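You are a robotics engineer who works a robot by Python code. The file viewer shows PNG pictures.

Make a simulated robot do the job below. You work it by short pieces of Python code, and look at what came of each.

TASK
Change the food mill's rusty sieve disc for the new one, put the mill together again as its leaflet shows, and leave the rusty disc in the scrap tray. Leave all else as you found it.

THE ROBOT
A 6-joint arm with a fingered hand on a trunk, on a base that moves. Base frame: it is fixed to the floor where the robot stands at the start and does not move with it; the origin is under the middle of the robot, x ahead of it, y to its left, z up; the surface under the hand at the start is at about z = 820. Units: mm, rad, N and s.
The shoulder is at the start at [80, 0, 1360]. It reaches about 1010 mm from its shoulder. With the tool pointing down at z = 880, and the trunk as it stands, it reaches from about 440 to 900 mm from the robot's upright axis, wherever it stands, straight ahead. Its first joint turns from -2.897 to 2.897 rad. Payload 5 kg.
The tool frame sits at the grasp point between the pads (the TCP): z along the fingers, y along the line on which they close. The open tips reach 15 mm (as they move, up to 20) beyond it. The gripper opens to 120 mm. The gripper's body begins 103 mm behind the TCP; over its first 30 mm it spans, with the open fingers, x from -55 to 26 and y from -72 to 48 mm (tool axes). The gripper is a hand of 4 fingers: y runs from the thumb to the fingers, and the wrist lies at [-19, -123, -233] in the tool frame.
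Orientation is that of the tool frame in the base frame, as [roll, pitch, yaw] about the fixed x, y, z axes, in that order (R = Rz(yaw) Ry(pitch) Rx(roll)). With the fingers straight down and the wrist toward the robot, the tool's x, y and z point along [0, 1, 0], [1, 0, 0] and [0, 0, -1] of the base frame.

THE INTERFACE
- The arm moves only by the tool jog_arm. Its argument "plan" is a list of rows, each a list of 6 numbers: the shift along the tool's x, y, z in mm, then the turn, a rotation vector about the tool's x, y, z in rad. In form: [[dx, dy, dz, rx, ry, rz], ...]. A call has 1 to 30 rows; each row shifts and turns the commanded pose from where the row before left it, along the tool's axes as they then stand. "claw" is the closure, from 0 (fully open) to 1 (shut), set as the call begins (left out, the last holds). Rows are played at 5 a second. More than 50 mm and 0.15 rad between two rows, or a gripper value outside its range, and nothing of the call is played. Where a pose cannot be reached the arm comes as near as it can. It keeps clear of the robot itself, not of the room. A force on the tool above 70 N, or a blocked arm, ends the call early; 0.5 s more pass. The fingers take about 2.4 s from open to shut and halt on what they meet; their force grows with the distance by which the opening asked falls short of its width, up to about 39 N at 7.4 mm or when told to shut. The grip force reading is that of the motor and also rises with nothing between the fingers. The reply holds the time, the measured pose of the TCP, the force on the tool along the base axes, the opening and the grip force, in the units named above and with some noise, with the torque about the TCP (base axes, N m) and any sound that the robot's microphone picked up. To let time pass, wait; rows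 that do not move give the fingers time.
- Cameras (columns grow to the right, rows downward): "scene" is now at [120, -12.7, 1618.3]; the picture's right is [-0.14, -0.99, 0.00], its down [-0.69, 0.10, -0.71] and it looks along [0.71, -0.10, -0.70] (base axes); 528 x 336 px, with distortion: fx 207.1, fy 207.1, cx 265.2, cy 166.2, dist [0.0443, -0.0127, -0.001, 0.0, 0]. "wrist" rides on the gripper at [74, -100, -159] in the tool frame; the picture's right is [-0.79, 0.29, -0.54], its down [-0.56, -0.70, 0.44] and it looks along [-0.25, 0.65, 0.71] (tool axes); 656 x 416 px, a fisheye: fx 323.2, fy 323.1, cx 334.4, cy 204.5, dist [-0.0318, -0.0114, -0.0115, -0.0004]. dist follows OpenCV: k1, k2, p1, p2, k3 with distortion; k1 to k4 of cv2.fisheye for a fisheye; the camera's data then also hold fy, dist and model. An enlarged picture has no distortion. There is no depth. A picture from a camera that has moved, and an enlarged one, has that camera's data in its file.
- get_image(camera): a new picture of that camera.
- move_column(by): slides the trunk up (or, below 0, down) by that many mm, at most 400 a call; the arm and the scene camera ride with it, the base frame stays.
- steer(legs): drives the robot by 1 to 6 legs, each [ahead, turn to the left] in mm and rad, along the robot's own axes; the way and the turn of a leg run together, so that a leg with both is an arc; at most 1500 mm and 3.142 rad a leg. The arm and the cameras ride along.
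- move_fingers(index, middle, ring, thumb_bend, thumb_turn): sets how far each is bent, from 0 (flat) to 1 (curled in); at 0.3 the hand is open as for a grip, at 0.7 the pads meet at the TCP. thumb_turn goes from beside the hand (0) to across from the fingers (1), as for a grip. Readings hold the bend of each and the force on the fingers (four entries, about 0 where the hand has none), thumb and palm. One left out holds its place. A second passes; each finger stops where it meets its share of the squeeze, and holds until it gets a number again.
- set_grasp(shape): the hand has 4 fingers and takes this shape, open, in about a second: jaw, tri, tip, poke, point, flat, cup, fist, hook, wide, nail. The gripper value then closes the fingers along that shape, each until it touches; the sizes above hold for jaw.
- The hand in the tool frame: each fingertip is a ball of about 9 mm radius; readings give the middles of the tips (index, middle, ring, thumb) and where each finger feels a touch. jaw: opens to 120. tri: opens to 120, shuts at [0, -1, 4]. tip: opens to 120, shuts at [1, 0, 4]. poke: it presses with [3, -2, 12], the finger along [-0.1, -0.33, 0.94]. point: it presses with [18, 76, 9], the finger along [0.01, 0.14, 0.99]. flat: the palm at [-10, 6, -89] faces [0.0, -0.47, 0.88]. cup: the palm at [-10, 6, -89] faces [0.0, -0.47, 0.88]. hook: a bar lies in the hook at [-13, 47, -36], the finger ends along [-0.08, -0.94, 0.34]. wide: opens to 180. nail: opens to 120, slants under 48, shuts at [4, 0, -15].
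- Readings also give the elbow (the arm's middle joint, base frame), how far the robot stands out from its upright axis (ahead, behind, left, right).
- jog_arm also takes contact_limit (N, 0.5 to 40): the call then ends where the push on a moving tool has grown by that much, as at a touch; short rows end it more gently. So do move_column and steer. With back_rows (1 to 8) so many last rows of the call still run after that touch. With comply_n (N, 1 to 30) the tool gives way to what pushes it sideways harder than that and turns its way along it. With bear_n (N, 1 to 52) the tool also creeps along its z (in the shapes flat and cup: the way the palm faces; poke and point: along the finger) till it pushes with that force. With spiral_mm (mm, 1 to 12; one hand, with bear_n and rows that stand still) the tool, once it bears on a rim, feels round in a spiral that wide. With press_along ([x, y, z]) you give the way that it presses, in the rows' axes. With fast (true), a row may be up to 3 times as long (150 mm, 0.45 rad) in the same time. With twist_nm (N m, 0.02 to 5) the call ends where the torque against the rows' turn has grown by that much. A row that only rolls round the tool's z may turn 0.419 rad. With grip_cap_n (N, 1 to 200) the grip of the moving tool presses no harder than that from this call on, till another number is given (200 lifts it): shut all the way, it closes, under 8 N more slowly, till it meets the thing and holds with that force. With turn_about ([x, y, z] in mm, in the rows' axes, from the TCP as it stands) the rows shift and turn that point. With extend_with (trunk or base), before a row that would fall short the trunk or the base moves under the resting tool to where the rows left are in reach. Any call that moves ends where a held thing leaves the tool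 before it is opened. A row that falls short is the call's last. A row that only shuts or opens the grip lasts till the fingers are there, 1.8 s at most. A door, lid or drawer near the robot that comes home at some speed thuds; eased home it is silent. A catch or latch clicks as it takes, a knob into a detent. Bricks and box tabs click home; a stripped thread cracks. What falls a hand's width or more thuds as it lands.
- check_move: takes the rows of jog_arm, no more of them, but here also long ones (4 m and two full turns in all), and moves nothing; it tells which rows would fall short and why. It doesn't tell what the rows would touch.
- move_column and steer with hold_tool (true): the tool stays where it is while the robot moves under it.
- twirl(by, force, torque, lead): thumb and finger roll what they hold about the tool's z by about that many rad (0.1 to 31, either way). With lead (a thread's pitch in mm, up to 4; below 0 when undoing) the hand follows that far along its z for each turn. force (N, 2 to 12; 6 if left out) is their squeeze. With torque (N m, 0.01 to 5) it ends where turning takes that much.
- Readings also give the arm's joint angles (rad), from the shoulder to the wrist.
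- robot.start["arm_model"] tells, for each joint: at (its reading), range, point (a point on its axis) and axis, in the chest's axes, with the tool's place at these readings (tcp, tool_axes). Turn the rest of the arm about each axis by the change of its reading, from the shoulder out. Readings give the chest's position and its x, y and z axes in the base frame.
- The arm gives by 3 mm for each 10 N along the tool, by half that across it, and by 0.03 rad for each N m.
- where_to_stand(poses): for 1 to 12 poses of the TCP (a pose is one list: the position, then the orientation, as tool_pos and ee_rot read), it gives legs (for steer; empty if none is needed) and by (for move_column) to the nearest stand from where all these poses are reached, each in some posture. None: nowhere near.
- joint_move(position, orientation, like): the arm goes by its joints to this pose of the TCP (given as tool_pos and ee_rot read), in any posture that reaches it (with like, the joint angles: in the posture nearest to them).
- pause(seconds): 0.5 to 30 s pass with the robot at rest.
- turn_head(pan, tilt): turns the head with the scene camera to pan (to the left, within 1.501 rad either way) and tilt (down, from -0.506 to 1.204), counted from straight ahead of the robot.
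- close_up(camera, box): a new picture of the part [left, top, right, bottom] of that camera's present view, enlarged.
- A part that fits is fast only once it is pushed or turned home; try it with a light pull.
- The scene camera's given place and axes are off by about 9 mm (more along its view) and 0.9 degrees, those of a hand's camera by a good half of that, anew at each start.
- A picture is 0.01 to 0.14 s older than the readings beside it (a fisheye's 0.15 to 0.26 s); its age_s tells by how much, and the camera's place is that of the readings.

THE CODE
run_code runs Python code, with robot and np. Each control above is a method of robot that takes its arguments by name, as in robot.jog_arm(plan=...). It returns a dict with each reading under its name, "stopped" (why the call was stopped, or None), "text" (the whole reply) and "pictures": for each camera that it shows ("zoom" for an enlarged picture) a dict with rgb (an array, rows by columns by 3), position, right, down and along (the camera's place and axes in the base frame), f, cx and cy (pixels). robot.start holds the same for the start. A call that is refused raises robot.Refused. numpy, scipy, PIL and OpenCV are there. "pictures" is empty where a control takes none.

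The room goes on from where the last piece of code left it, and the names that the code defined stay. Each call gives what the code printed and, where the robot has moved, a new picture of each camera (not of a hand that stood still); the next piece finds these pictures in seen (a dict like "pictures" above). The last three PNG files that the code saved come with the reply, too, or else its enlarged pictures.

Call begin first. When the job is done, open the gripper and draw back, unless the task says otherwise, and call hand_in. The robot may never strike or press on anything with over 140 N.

Request:
begin()

```text
The code runs in /workdir/runs/start0.
clock: 0.0
tool_pos: [478.4, 355.1, 1018.8]
ee_rot: [-3.141, 0.0, 1.571]
force: [0.0, -1.0, -0.8]
moment: [0.01, 0.0, 0.0]
width: 119.7
finger_force: 0.0
shape: jaw
bend: [0.3, 0.3, 0.3, 0.3, 0.97]
finger forces: [0.1, 0.0, 0.0, 0.1, 0.0, 0.0]
fingertips: [[8.2, 68.2, 3.8], [-13.6, 69.3, 4.7], [-36.3, 68.5, -0.5], [0.3, -69.2, 2.3]]
joint angles: [-0.885, 0.415, 0.0, 2.084, -0.536, -1.995, 0.534]
elbow: [204.6, 155.1, 1002.0]
trunk travel left (down, up): [-639.0, 201.0]
robot x, y, heading: [-2.8, 4.0, -0.002]
stands out: [570.0, 296.0, 447.0, 338.0]
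chest position: [0.7, 0.2, 1359.0]
chest axes: [[1.0, 0.0, -0.0001], [0.0, 1.0, -0.0001], [0.0001, 0.0001, 1.0]]
head pan, tilt: [-0.141, 0.777]
at 0 s; pictures: scene, wrist
```

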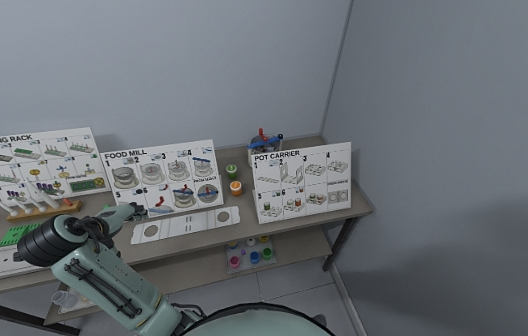

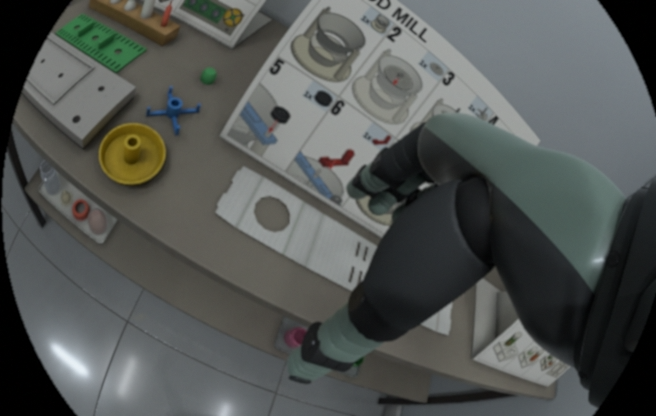

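```python
from PIL import Image
import cv2
def save(p,name):
    Image.fromarray(np.asarray(p['rgb']).astype(np.uint8)).save(name)
r=robot.close_up(camera='scene',box=[95,135,235,225]); save(r['pictures']['zoom'],'a.png')
print(r['text'])
r=robot.close_up(camera='scene',box=[210,115,330,205]); save(r['pictures']['zoom'],'b.png')
print(robot.start.keys())
print(robot.start['arm_model'])
print({k:v for k,v in robot.start['pictures']['scene'].items() if k!='rgb'})
print({k:v for k,v in robot.start['pictures']['wrist'].items() if k!='rgb'})
```

```text
3.73 times; it has an f, cx and cy of its own
dict_keys(['stopped', 'text', 'clock', 'tool_pos', 'ee_rot', 'force', 'moment', 'width', 'finger_force', 'shape', 'bend', 'finger forces', 'fingertips', 'joint angles', 'elbow', 'trunk travel left (down, up)', 'robot x, y, heading', 'stands out', 'chest position', 'chest axes', 'head pan, tilt', 'pictures', 'arm_model'])
{'at': [-0.88506, 0.41574, 0.0, 2.08445, -0.53617, -1.99561, 0.53355], 'range': [[-2.86234, 2.86234], [-1.15192, 2.16421], [0.0, 0.0], [0.03491, 2.56563], [-2.86234, 2.86234], [-2.00713, 2.00713], [-3.00197, 3.00197]], 'point': [[79.9, -0.2, 105.1], [79.9, -0.2, 0.1], [111.2, 38.0, -111.6], [206.5, 154.6, -356.7], [267.3, 228.9, -292.7], [354.9, 335.9, -107.5], [397.0, 336.0, -163.4]], 'axis': [[0.0001, 0.0001, -1.0], [0.774, -0.6332, 0.0], [0.0, 0.0, 0.0], [0.774, -0.6332, 0.0], [0.3788, 0.463, 0.8014], [0.4061, -0.8612, 0.3056], [0.6016, 0.0003, -0.7988]], 'slides': [False, False, False, False, False, False, False], 'tcp': [477.7, 355.5, -340.5], 'tool_axes': [[0.0002, 1.0, 0.0005], [1.0, -0.0002, -0.0003], [-0.0003, 0.0005, -1.0]]}
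{'position': array([ 120. ,  -12.7, 1618.3]), 'right': array([-1.414e-01, -9.900e-01,  1.000e-04]), 'down': array([-0.6941,  0.099 , -0.713 ]), 'along': array([ 0.7058, -0.1009, -0.7012]), 'f': 207.1, 'cx': 265.2, 'cy': 166.2, 'fy': 207.1, 'dist': array([ 0.0443, -0.0127, -0.001 ,  0.    ,  0.    ]), 'model': 'radial', 'age_s': 0.035}
{'position': array([ 378.3,  428.3, 1176.7]), 'right': array([ 0.289 , -0.7888,  0.5424]), 'down': array([-0.6997, -0.5607, -0.4427]), 'along': array([ 0.6533, -0.2517, -0.714 ]), 'f': 323.2, 'cx': 334.4, 'cy': 204.5, 'fy': 323.1, 'dist': array([-0.0318, -0.0114, -0.0115, -0.0004]), 'model': 'fisheye', 'age_s': 0.238}
at 0 s; pictures: a.png, b.png
```

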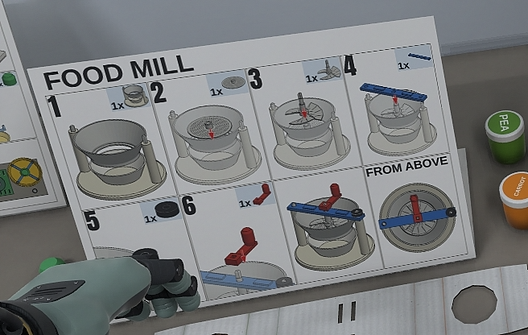

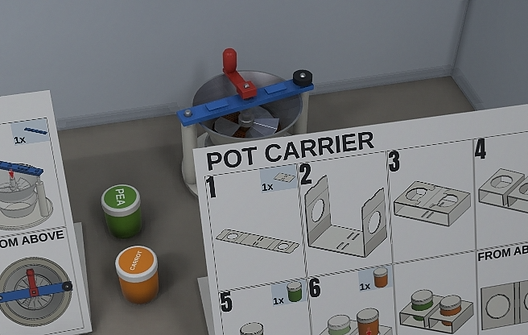

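```python
r=robot.close_up(camera='scene',box=[100,140,165,200]); save(r['pictures']['zoom'],'a.png')
r=robot.close_up(camera='scene',box=[160,135,230,215]); save(r['pictures']['zoom'],'b.png')
r=robot.turn_head(pan=0.7,tilt=0.7); print(r['text']); save(r['pictures']['scene'],'c.png')
```

```text
clock: 1.6
tool_pos: [478.4, 355.1, 1018.8]
ee_rot: [-3.141, 0.0, 1.571]
force: [-0.6, -0.4, 0.0]
moment: [0.01, 0.03, 0.01]
width: 119.7
finger_force: 0.0
shape: jaw
bend: [0.3, 0.3, 0.3, 0.3, 0.97]
finger forces: [0.1, 0.1, 0.0, 0.1, 0.1, 0.1]
fingertips: [[8.2, 68.2, 3.8], [-13.6, 69.3, 4.7], [-36.3, 68.5, -0.5], [0.3, -69.2, 2.3]]
joint angles: [-0.885, 0.415, 0.0, 2.084, -0.536, -1.995, 0.534]
elbow: [204.6, 155.1, 1002.0]
trunk travel left (down, up): [-639.0, 201.0]
robot x, y, heading: [-2.8, 4.0, -0.002]
stands out: [570.0, 296.0, 447.0, 338.0]
chest position: [0.6, 0.2, 1359.0]
chest axes: [[1.0, 0.0, 0.0], [0.0, 1.0, -0.0001], [0.0, 0.0001, 1.0]]
head pan, tilt: [0.698, 0.7]
Traceback (most recent call last):
  File "code2", line 3, in <module>
    r=robot.turn_head(pan=0.7,tilt=0.7); print(r['text']); save(r['pictures']['scene'],'c.png')
                                                                ~~~~~~~~~~~~~^^^^^^^^^
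KeyError: 'scene'
at 2 s; pictures: scene, wrist, a.png, b.png
```

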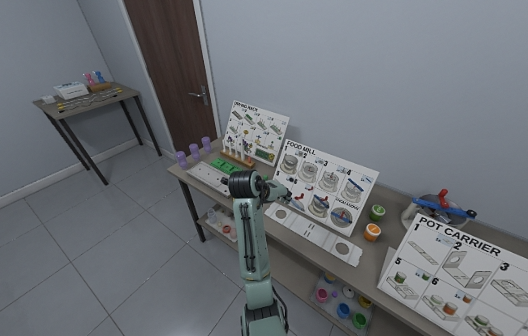

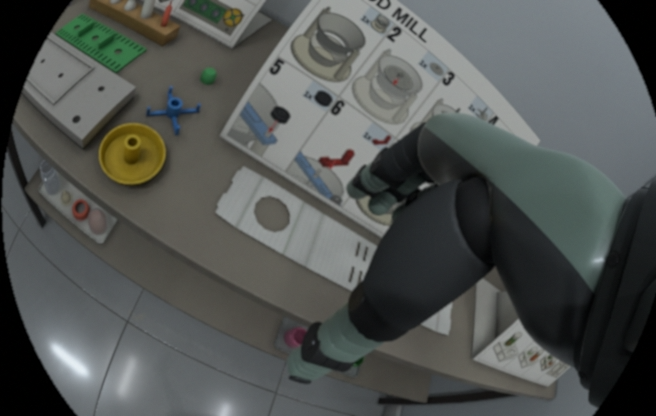

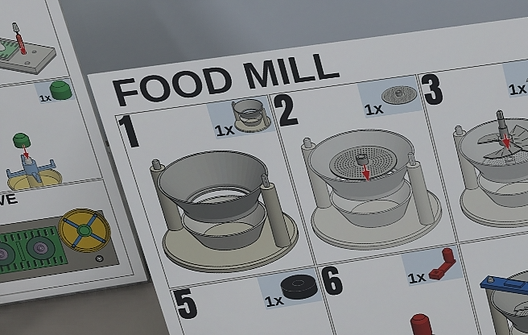

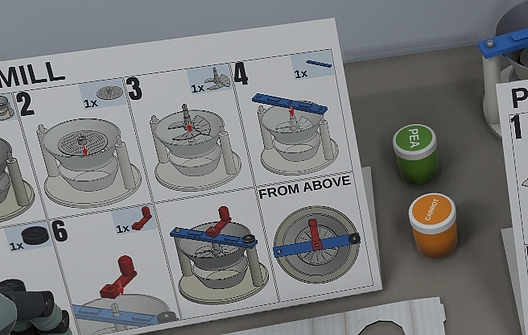

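```python
r=robot.close_up(camera='scene',box=[30,55,140,125]); save(r['pictures']['zoom'],'a.png')
r=robot.close_up(camera='scene',box=[385,175,505,255]); save(r['pictures']['zoom'],'b.png')
r=robot.turn_head(pan=-1.0,tilt=0.6)
r=robot.get_image(camera='scene'); save(r['pictures']['scene'],'c.png')
r=robot.turn_head(pan=0.0,tilt=0.8)
r=robot.move_column(by=200); print(r['text'])
```

```text
clock: 8.4
tool_pos: [478.1, 357.0, 1218.8]
ee_rot: [-3.141, 0.0, 1.571]
force: [0.4, -0.7, 0.8]
moment: [0.03, 0.04, 0.01]
width: 119.7
finger_force: 0.1
shape: jaw
bend: [0.3, 0.3, 0.3, 0.3, 0.97]
finger forces: [0.1, 0.1, 0.0, 0.0, 0.0, 0.0]
fingertips: [[8.2, 68.2, 3.8], [-13.6, 69.3, 4.7], [-36.3, 68.5, -0.5], [0.3, -69.2, 2.3]]
joint angles: [-0.885, 0.415, 0.0, 2.084, -0.536, -1.995, 0.534]
elbow: [206.4, 154.7, 1203.1]
trunk travel left (down, up): [-839.0, 1.0]
robot x, y, heading: [-2.8, 4.0, -0.002]
stands out: [570.0, 296.0, 447.0, 338.0]
chest position: [0.3, -0.1, 1559.2]
chest axes: [[1.0, 0.0, -0.0002], [0.0, 1.0, -0.0003], [0.0002, 0.0003, 1.0]]
head pan, tilt: [0.0, 0.799]
at 8 s; pictures: scene, wrist, a.png, b.png, c.png
```

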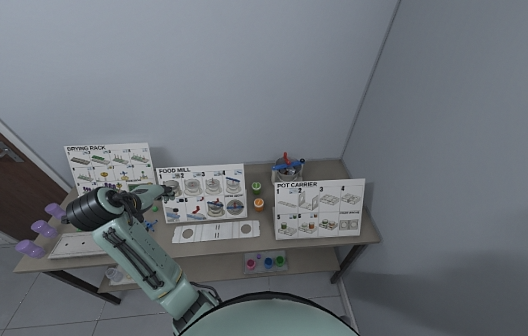

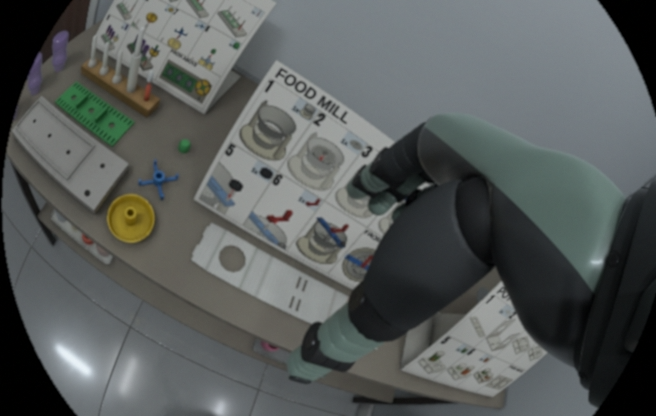

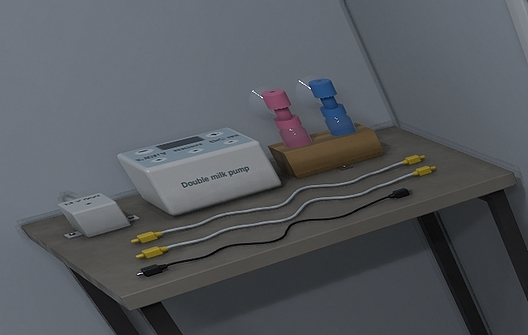

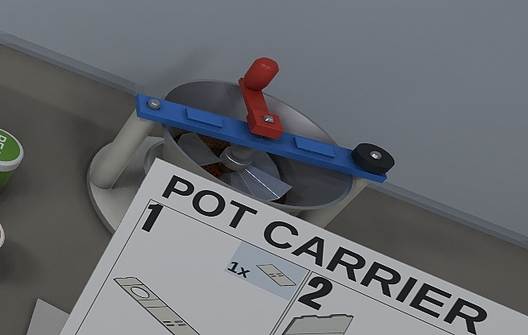

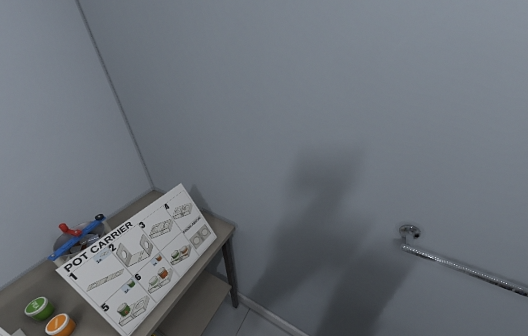

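```python
from scipy.spatial.transform import Rotation as Rot
np.set_printoptions(precision=1,suppress=True,linewidth=150)
def ray(p,u,v):
    m=p.get('model',None)
    fx=p['f']; fy=p.get('fy',fx)
    pt=np.array([[[u,v]]],float)
    K=np.array([[fx,0,p['cx']],[0,fy,p['cy']],[0,0,1]])
    if m=='fisheye':
        x,y=cv2.fisheye.undistortPoints(pt,K,np.array(p['dist'],float))[0,0]
    elif m=='radial':
        x,y=cv2.undistortPoints(pt,K,np.array(p['dist'],float))[0,0]
    else:
        x,y=(u-p['cx'])/fx,(v-p['cy'])/fy
    d=x*np.array(p['right'])+y*np.array(p['down'])+np.array(p['along'])
    return np.array(p['position'],float),d/np.linalg.norm(d)
def onz(p,u,v,z):
    o,d=ray(p,u,v); return o+d*(z-o[2])/d[2]
def proj(p,P):
    P=np.atleast_2d(np.array(P,float))-np.array(p['position'])
    c=np.stack([P@np.array(p['right']),P@np.array(p['down']),P@np.array(p['along'])],1)
    fx=p['f']; fy=p.get('fy',fx); m=p.get('model',None)
    K=np.array([[fx,0,p['cx']],[0,fy,p['cy']],[0,0,1]])
    if m=='fisheye':
        return cv2.fisheye.projectPoints(c[:,None,:],np.zeros(3),np.zeros(3),K,np.array(p['dist'],float))[0][:,0]
    if m=='radial':
        return cv2.projectPoints(c,np.zeros(3),np.zeros(3),K,np.array(p['dist'],float))[0][:,0]
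    return np.stack([c[:,0]/c[:,2]*fx+p['cx'],c[:,1]/c[:,2]*fy+p['cy']],1)
def tri(rays):
    A=np.zeros((3,3));b=np.zeros(3)
    for o,d in rays:
        M=np.eye(3)-np.outer(d,d);A+=M;b+=M@o
    P=np.linalg.solve(A,b)
    return P,[float(np.linalg.norm(np.cross(P-o,d))) for o,d in rays]
s=seen['scene']
print({k:v for k,v in s.items() if k!='rgb'})
for n,(u,v,z) in dict(tabFR=(382,240,820),tabBR=(342,160,820),tabFL=(14,271,820),pcBL=(276,239,820),pcBR=(360,235,820),fmBL=(166,223,820),fmBR=(247,218,820),pea=(256,187,860),carrot=(259,203,860),mill=(287,164,950)).items():
    print(n,onz(s,u,v,z))
r=robot.close_up(camera='scene',box=[250,135,370,215]); save(r['pictures']['zoom'],'a.png');print({k:v for k,v in r['pictures']['zoom'].items() if k!='rgb'})
r=robot.close_up(camera='scene',box=[220,225,340,305]); save(r['pictures']['zoom'],'b.png')
```

```text
{'position': array([ 119.9,    0.5, 1815.8]), 'right': array([ 0., -1.,  0.]), 'down': array([-0.7, -0. , -0.7]), 'along': array([ 0.7,  0. , -0.7]), 'f': 207.1, 'cx': 265.2, 'cy': 166.2, 'fy': 207.1, 'dist': array([ 0., -0., -0.,  0.,  0.]), 'model': 'radial', 'age_s': 0.054}
tabFR [ 580.9 -574.2  820. ]
tabBR [1146.8 -526.2  820. ]
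tabFL [ 444.5 1100.2  820. ]
pcBL [581.7 -53.3 820. ]
pcBR [ 605.5 -475.6  820. ]
fmBL [671.1 520.7 820. ]
fmBR [698.4  98.5 820. ]
pea [878.4  54.6 860. ]
carrot [767.1  34.6 860. ]
mill [ 979.1 -127.6  950. ]
{'position': array([ 119.9,    0.5, 1815.8]), 'right': array([ 0., -1.,  0.]), 'down': array([-0.7, -0. , -0.7]), 'along': array([ 0.7,  0. , -0.7]), 'f': 868.9, 'cx': 78.2, 'cy': 130.5, 'age_s': 0.054}
at 8 s; pictures: a.png, b.png
```

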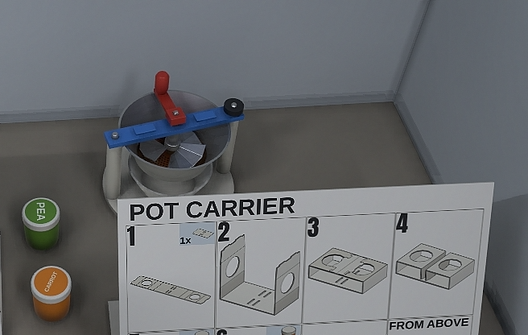

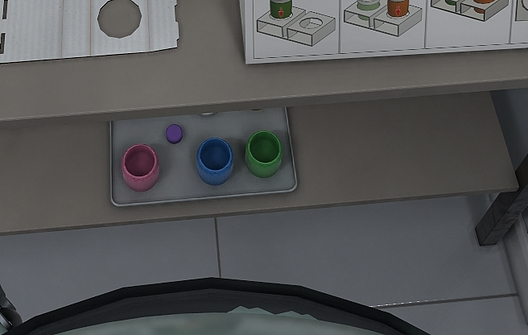

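```python
np.set_printoptions(precision=3,suppress=True,linewidth=150)
s0=robot.start['pictures']['scene']; s=seen['scene']
for n,(a,b) in dict(pcTL=((253.5,155),(274.5,182)),pcTR=((351,142),(365.5,179)),fmTL=((102,153),(156,168)),fmTR=((212,139),(243.5,163)),crank=((261,129),(286,153)),nut=((280,136),(302,160))).items():
    P,e=tri([ray(s0,*a),ray(s,*b)]);print(n,P.round(0),np.round(e,1))
LOG={}
def st(r=None):
    global cur
    if r is None: r=robot.pause(seconds=0.5)
    cur=r; return r
def pose(r=None):
    r=r or cur
    return np.array(r['tool_pos'],float),Rot.from_euler('xyz',r['ee_rot']).as_matrix()
def mkrows(p0,R0,p1,R1,step=40,astep=0.12):
    rv=Rot.from_matrix(R0.T@R1).as_rotvec()
    n=int(max(1,np.ceil(np.linalg.norm(p1-p0)/step),np.ceil(np.linalg.norm(rv)/astep)))
    rows=[];R=R0.copy();dR=Rot.from_rotvec(rv/n).as_matrix()
    for i in range(n):
        rows.append(list(R.T@((p1-p0)/n))+list(rv/n));R=R@dR
    return [[float(x) for x in r] for r in rows]
def brief(r):
    print('t',r['clock'],'pos',r['tool_pos'],'rot',r['ee_rot'],'F',r['force'],'w',r['width'],'ff',r['finger_force'],'stop',r['stopped'])
def goto(p,R=None,step=40,astep=0.12,quiet=False,**kw):
    p0,R0=pose()
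    R=R0 if R is None else R
    rows=mkrows(p0,R0,np.array(p,float),R,step,astep)
    while rows:
        r=st(robot.jog_arm(plan=rows[:30],**kw)); rows=rows[30:]
        if r['stopped']: break
    if not quiet: brief(r)
    return r
def chk(p,R=None):
    p0,R0=pose()
    R=R0 if R is None else R
    rv=Rot.from_matrix(R0.T@R).as_rotvec()
    r=robot.check_move(plan=[[float(x) for x in list(R0.T@(np.array(p,float)-p0))+list(rv)]])
    return r['text']
RD=np.array([[0,1,0],[1,0,0],[0,0,-1.]]).T
def Rz(a): return Rot.from_euler('z',a).as_matrix()
def Ry(a): return Rot.from_euler('y',a).as_matrix()
def Rx(a): return Rot.from_euler('x',a).as_matrix()
st(); brief(cur)
print(chk([800,250,1250],RD))
print(chk([850,-130,1250],RD))
```

```text
pcTL [ 739.  -48. 1073.] [5.8 5.8]
pcTR [ 749. -461. 1084.] [0.1 0.1]
fmTL [ 830.  534. 1073.] [2.7 2.7]
fmTR [ 855.  110. 1082.] [0.5 0.5]
crank [1026. -121.  995.] [0.9 0.9]
nut [1018. -222.  945.] [0.6 0.6]
t 8.9 pos [477.9, 356.8, 1219.2] rot [-3.141, 0.0, 1.571] F [0.2, 0.1, 1.1] w 119.7 ff 0.0 stop None
every row is in reach
fingertips at the last pose, as now bent (base frame): [[868.0, 257.0, 1246.0], [869.0, 235.0, 1245.0], [869.0, 213.0, 1250.0], [731.0, 249.0, 1248.0]]
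every row is in reach
fingertips at the last pose, as now bent (base frame): [[918.0, -123.0, 1246.0], [919.0, -145.0, 1245.0], [919.0, -167.0, 1250.0], [781.0, -131.0, 1248.0]]
at 9 s; pictures: scene, wrist
```

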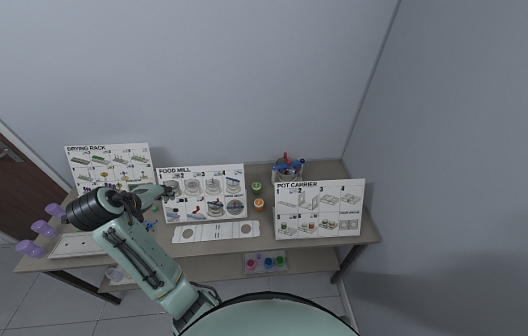

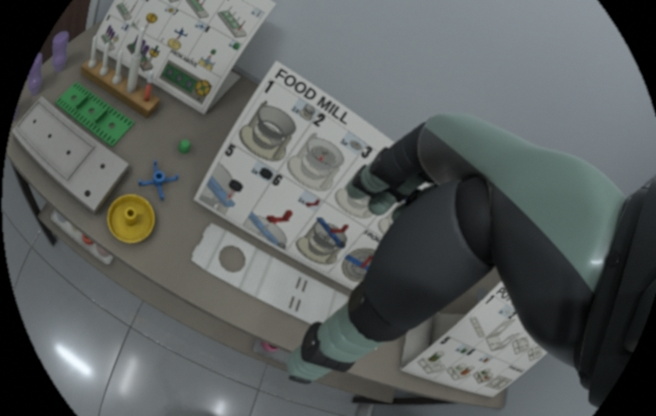

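```python
goto([560,300,1290],RD)
goto([900,100,1290],RD); print(cur['elbow'],cur['joint angles'])
```

```text
t 9.7 pos [504.5, 338.1, 1242.0] rot [3.132, 0.0, 1.571] F [-0.2, 0.2, 0.6] w 119.5 ff 0.0 stop None
t 12.6 pos [902.0, 98.5, 1287.3] rot [-3.139, -0.004, 1.572] F [-1.0, 0.0, -1.2] w 119.6 ff 0.0 stop None
[457.4, 40.7, 1405.5] [-0.112, 1.1, 0.0, 0.916, -0.063, -1.375, 0.101]
at 13 s; pictures: scene, wrist
```

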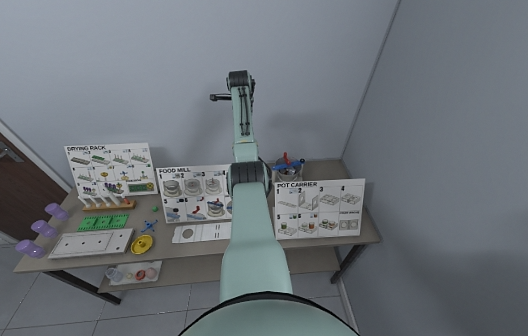

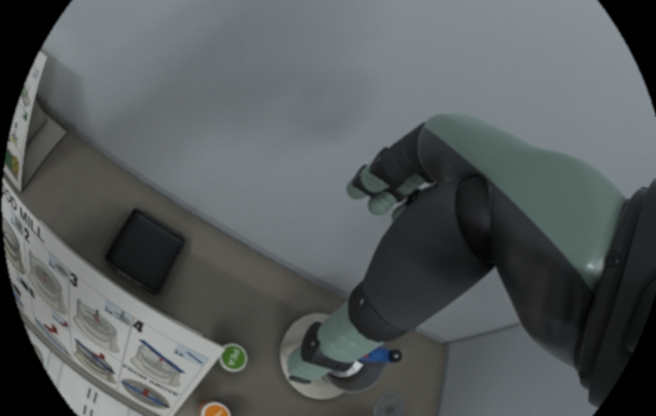

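```python
w1=seen['wrist']
print(onz(w1,146,251,825),onz(w1,389,406,825),onz(w1,394,355,945))
for uv in [(136,209),(186,241),(158,293),(106,260)]: print(onz(w1,*uv,835))
r=robot.close_up(camera='wrist',box=[80,190,220,310]); save(r['pictures']['zoom'],'a.png')
r=robot.close_up(camera='wrist',box=[270,300,450,416]); save(r['pictures']['zoom'],'b.png')
```

```text
[984.047 276.513 825.   ] [ 928.768 -373.735  825.   ] [1013.832 -246.347  945.   ]
[1039.671  343.664  835.   ]
[1048.837  219.014  835.   ]
[925.645 211.362 835.   ]
[914.99  331.789 835.   ]
at 13 s; pictures: a.png, b.png
```

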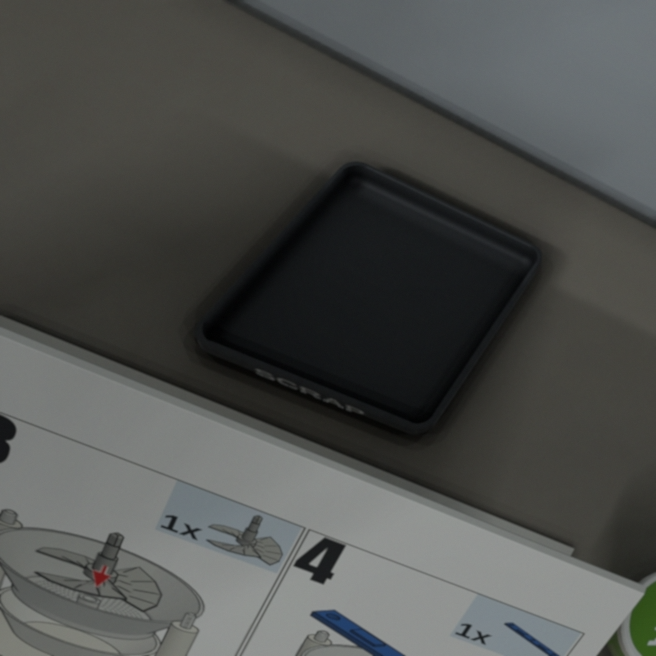

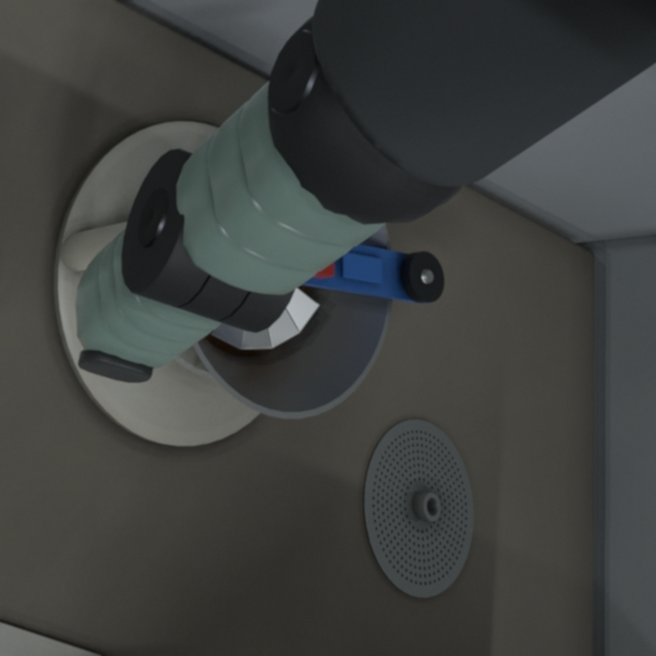

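```python
goto([620,60,1290],RD)
goto([600,60,1130],RD); print(cur['elbow'],cur['joint angles'])
w=robot.get_image(camera='wrist')['pictures']['wrist']
TL=np.array([830,534,1075.]);TR=np.array([860,110,1080.]);BL=np.array([671,521,822.]);BR=np.array([700,98,822.])
print(proj(w,[TL,TR,BL,BR]))
```

```text
t 14.9 pos [645.1, 64.0, 1288.6] rot [3.138, 0.004, 1.574] F [-0.4, -0.4, 0.0] w 119.6 ff 0.0 stop None
t 16.3 pos [601.1, 61.1, 1128.9] rot [3.137, -0.005, 1.573] F [-0.6, 0.2, 0.0] w 119.6 ff 0.0 stop None
[194.7, 10.0, 1167.3] [-0.103, 0.194, 0.0, 2.094, -0.058, -1.639, 0.079]
[[114.899 -30.004]
 [342.871  90.394]
 [ 42.611 131.289]
 [227.746 261.849]]
at 16 s; pictures: scene, wrist
```

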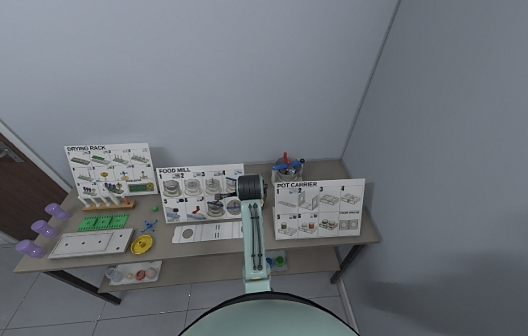

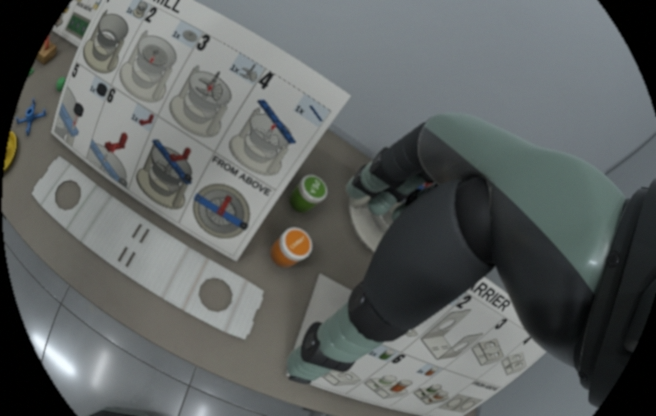

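```python
goto([600,160,1150],RD)
w=robot.get_image(camera='wrist')['pictures']['wrist']
def zoomat(P,half=55,cam='wrist',w=None):
    w=w or robot.get_image(camera=cam)['pictures'][cam]
    u,v=proj(w,P)[0]
    H,W=w['rgb'].shape[:2]
    u=min(max(u,half),W-half); v=min(max(v,half),H-half)
    return robot.close_up(camera=cam,box=[int(u-half),int(v-half),int(u+half),int(v+half)])['pictures']['zoom']
def rect(z,O,ex,ey,W,H,s):
    U,V=np.meshgrid(np.arange(int(W*s))/s,np.arange(int(H*s))/s)
    P=O+U[...,None]*ex+V[...,None]*ey
    uv=proj(z,P.reshape(-1,3)).reshape(U.shape+(2,)).astype(np.float32)
    return cv2.remap(np.asarray(z['rgb']).astype(np.uint8),uv[...,0],uv[...,1],cv2.INTER_CUBIC)
ex=(TR-TL);ex/=np.linalg.norm(ex);ey=(BL-TL);ey-=ex*(ey@ex);ey/=np.linalg.norm(ey)
def panel(i,j,half=55):
    O=TL+ex*(i*104-4)+ey*(30+j*130)
    z=zoomat(O+ex*60+ey*70,half,w=w)
    return rect(z,O,ex,ey,125,145,5)
Image.fromarray(np.hstack([panel(1,0),panel(2,0,62)])).save('a.png')
Image.fromarray(np.hstack([panel(3,0,66),panel(3,1,60)])).save('b.png')
Image.fromarray(np.hstack([panel(0,1),panel(1,1),panel(2,1)])).save('c.png')
```

```text
t 17.5 pos [599.6, 159.6, 1148.5] rot [-3.141, 0.001, 1.57] F [-0.2, 0.4, -0.4] w 119.6 ff 0.0 stop None
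at 18 s; pictures: scene, wrist, a.png, b.png, c.png
```

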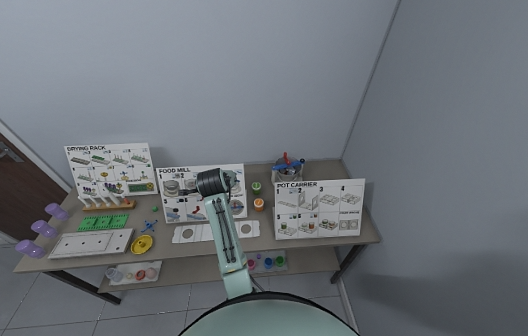

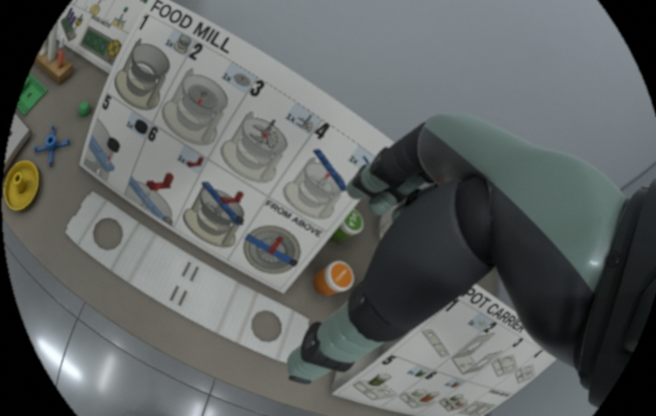

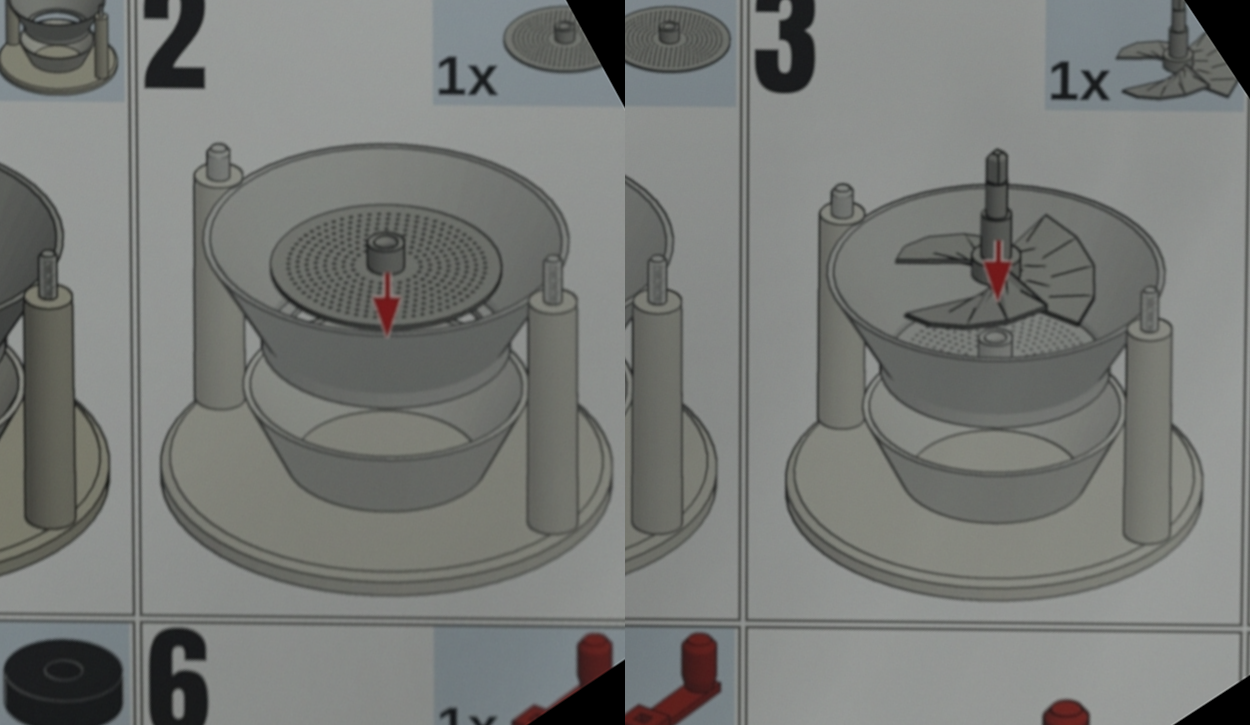

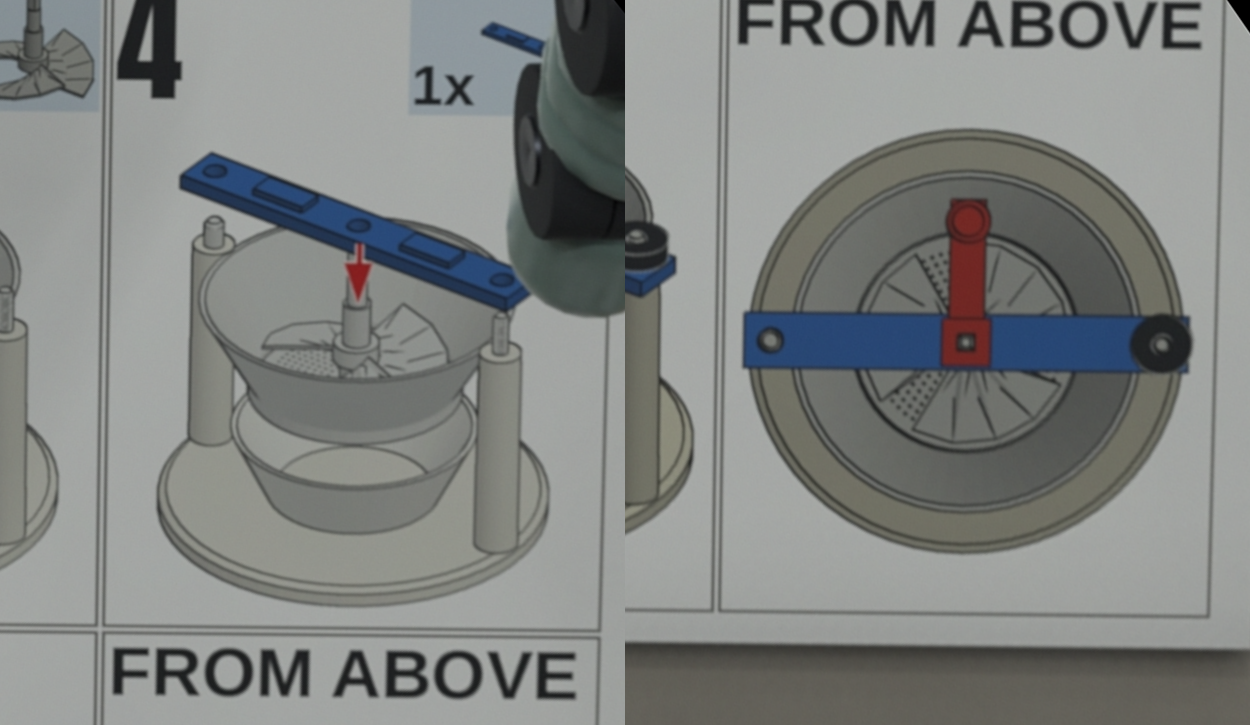

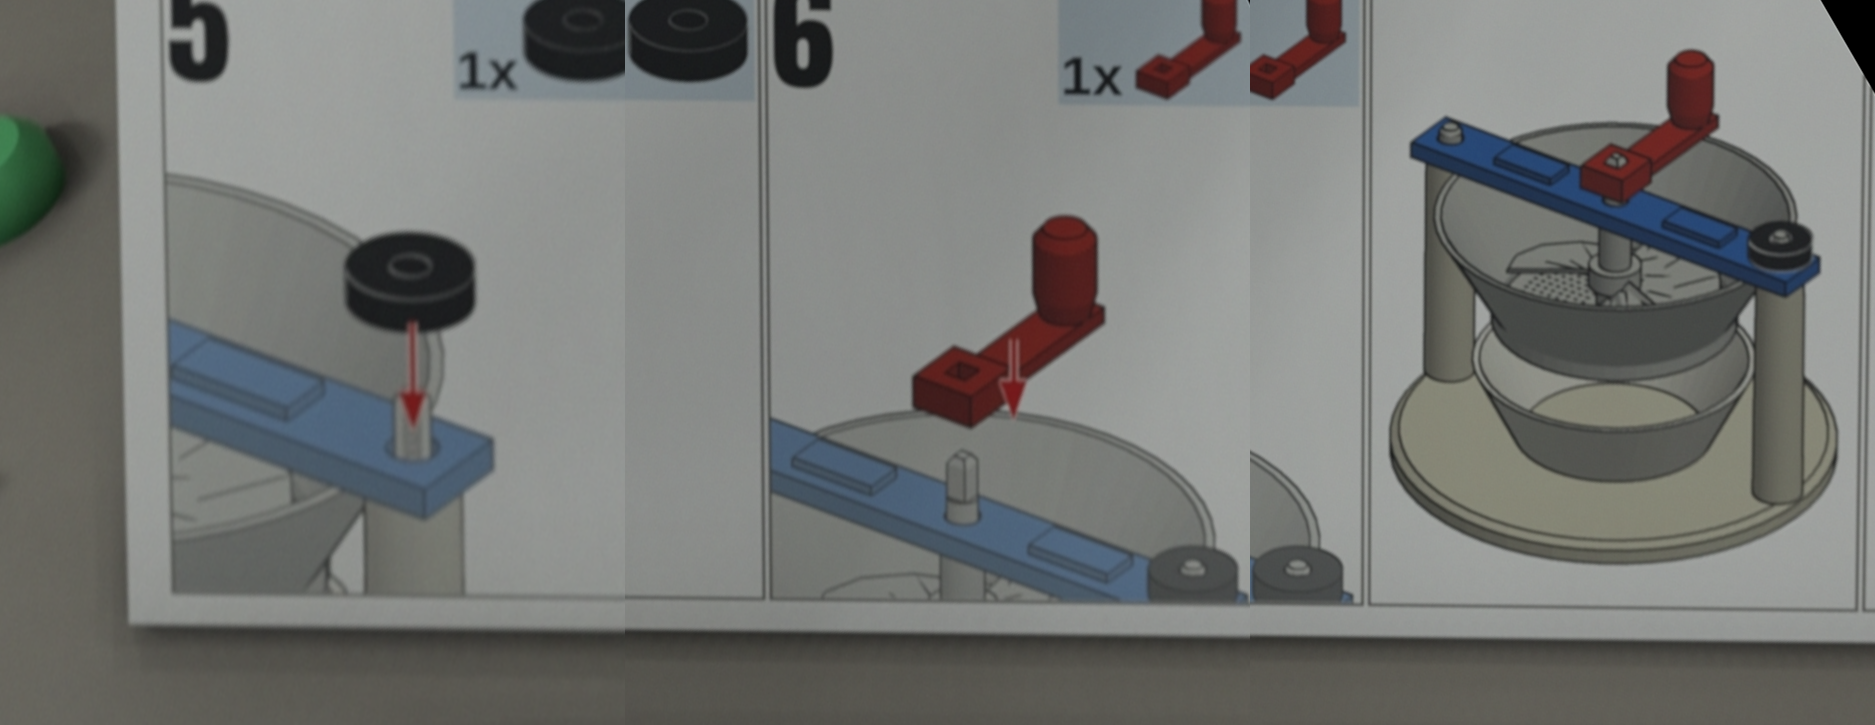

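```python
from scipy.optimize import least_squares
AM=robot.start['arm_model']
q0=np.array(AM['at']);PT=np.array(AM['point']);AX=np.array(AM['axis']);RG=np.array(AM['range'])
T0=np.array(AM['tcp']);TA=np.array(AM['tool_axes']).T
def fk(q):
    R=np.eye(3);t=np.zeros(3);pts=[]
    for i in range(7):
        pts.append(R@PT[i]+t)
        if i==2: continue
        Ri=Rot.from_rotvec(AX[i]/np.linalg.norm(AX[i])*(q[i]-q0[i])).as_matrix()
        t=R@(PT[i]-Ri@PT[i])+t;R=R@Ri
    return R@T0+t,R@TA,np.array(pts)
def ik(p,R,chest,head=0.0,qi=None):
    C=Rz(head);pl=C.T@(np.array(p,float)-chest);Rl=C.T@R
    idx=[0,1,3,4,5,6]
    qi=np.array(cur['joint angles'] if qi is None else qi,float)
    def f(x):
        q=np.zeros(7);q[idx]=x;a,b,_=fk(q)
        return np.r_[a-pl,200*Rot.from_matrix(b.T@Rl).as_rotvec()]
    s=least_squares(f,np.clip(qi[idx],RG[idx,0]+1e-3,RG[idx,1]-1e-3),bounds=(RG[idx,0],RG[idx,1]))
    q=np.zeros(7);q[idx]=s.x
    return q,np.linalg.norm(s.fun),fk(q)[2]@C.T+chest
a,b,pts=fk(cur['joint angles']);print(a+cur['chest position'],cur['tool_pos'],pts+cur['chest position'],cur['elbow'])
print(cur['text'])
goto([600,100,1290],RD)
goto([880,-250,1270],RD); print(cur['elbow'],cur['joint angles'])
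print(robot.where_to_stand(poses=[[990,-130,880,np.pi,0,np.pi/2],[990,-130,1100,np.pi,0,np.pi/2]])['text'])
```

```text
[ 599.806  159.206 1149.648] [599.6, 159.6, 1148.5] [[  80.      -1.4   1664.   ]
 [  79.996   -1.393 1559.   ]
 [ 111.197    9.685 1441.443]
 [ 218.99    48.16  1177.526]
 [ 318.476   83.566 1224.023]
 [ 476.893  139.92  1382.611]
 [ 519.034  139.945 1326.742]] [219.0, 48.3, 1177.4]
clock: 17.5
tool_pos: [599.6, 159.6, 1148.5]
ee_rot: [-3.141, 0.001, 1.57]
force: [-0.2, 0.4, -0.4]
moment: [-0.03, -0.02, -0.02]
width: 119.6
finger_force: 0.0
shape: jaw
bend: [0.3, 0.3, 0.3, 0.3, 0.97]
finger forces: [0.1, 0.0, 0.0, 0.0, 0.0, 0.0]
fingertips: [[8.2, 68.2, 3.8], [-13.6, 69.3, 4.7], [-36.3, 68.5, -0.5], [-0.8, -70.2, 2.5]]
joint angles: [-0.342, 0.274, 0.0, 2.053, -0.206, -1.707, 0.248]
elbow: [219.0, 48.3, 1177.4]
joints allow a turn about the tool's z of: [0.873, -1.571]
trunk travel left (down, up): [-839.0, 1.0]
robot x, y, heading: [-2.8, 4.0, -0.002]
stands out: [692.0, 296.0, 338.0, 338.0]
chest position: [0.1, -1.2, 1558.9]
chest axes: [[1.0, -0.0001, 0.0], [0.0001, 1.0, 0.0002], [0.0, -0.0002, 1.0]]
head pan, tilt: [0.0, 0.799]
t 18.6 pos [601.3, 114.0, 1259.4] rot [-3.141, -0.002, 1.569] F [0.4, -0.5, 0.2] w 119.6 ff 0.0 stop None
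t 21.7 pos [878.0, -249.9, 1271.4] rot [3.139, 0.005, 1.572] F [0.4, -0.3, -0.1] w 119.6 ff 0.1 stop None
[443.5, -140.9, 1439.5] [0.379, 1.173, 0.0, 0.709, 0.232, -1.276, -0.377]
legs: [[0.0, -0.244], [309.2, 0.0], [0.0, 0.244]]
by: -100.0
at 22 s; pictures: scene, wrist
```

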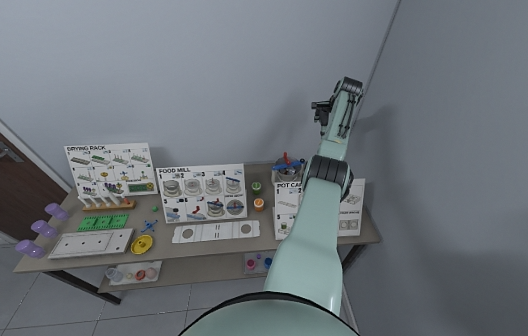

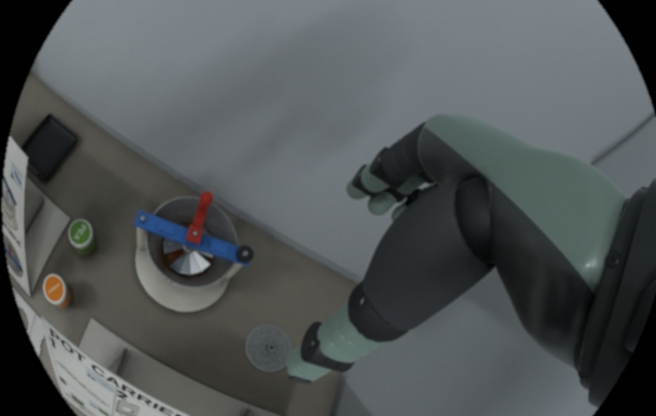

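```python
w2=seen['wrist']
zA=robot.close_up(camera='wrist',box=[125,180,265,320])['pictures']['zoom']; save(zA,'a.png')
zB=robot.close_up(camera='wrist',box=[215,290,325,400])['pictures']['zoom']; save(zB,'b.png')
zC=robot.close_up(camera='wrist',box=[10,200,226,416])['pictures']['zoom']; save(zC,'c.png')
for uv in [(92,318),(250,410),(69,218),(30,295),(36,75),(358,283),(345,375)]: print(uv,onz(w2,*uv,822))
```

```text
(92, 318) [782.075 -56.353 822.   ]
(250, 410) [ 785.6   -392.649  822.   ]
(69, 218) [905.881  96.989 822.   ]
(30, 295) [719.951  82.587 822.   ]
(36, 75) [1090.121  529.875  822.   ]
(358, 283) [1168.119 -527.599  822.   ]
(345, 375) [ 938.518 -567.25   822.   ]
at 22 s; pictures: a.png, b.png, c.png
```

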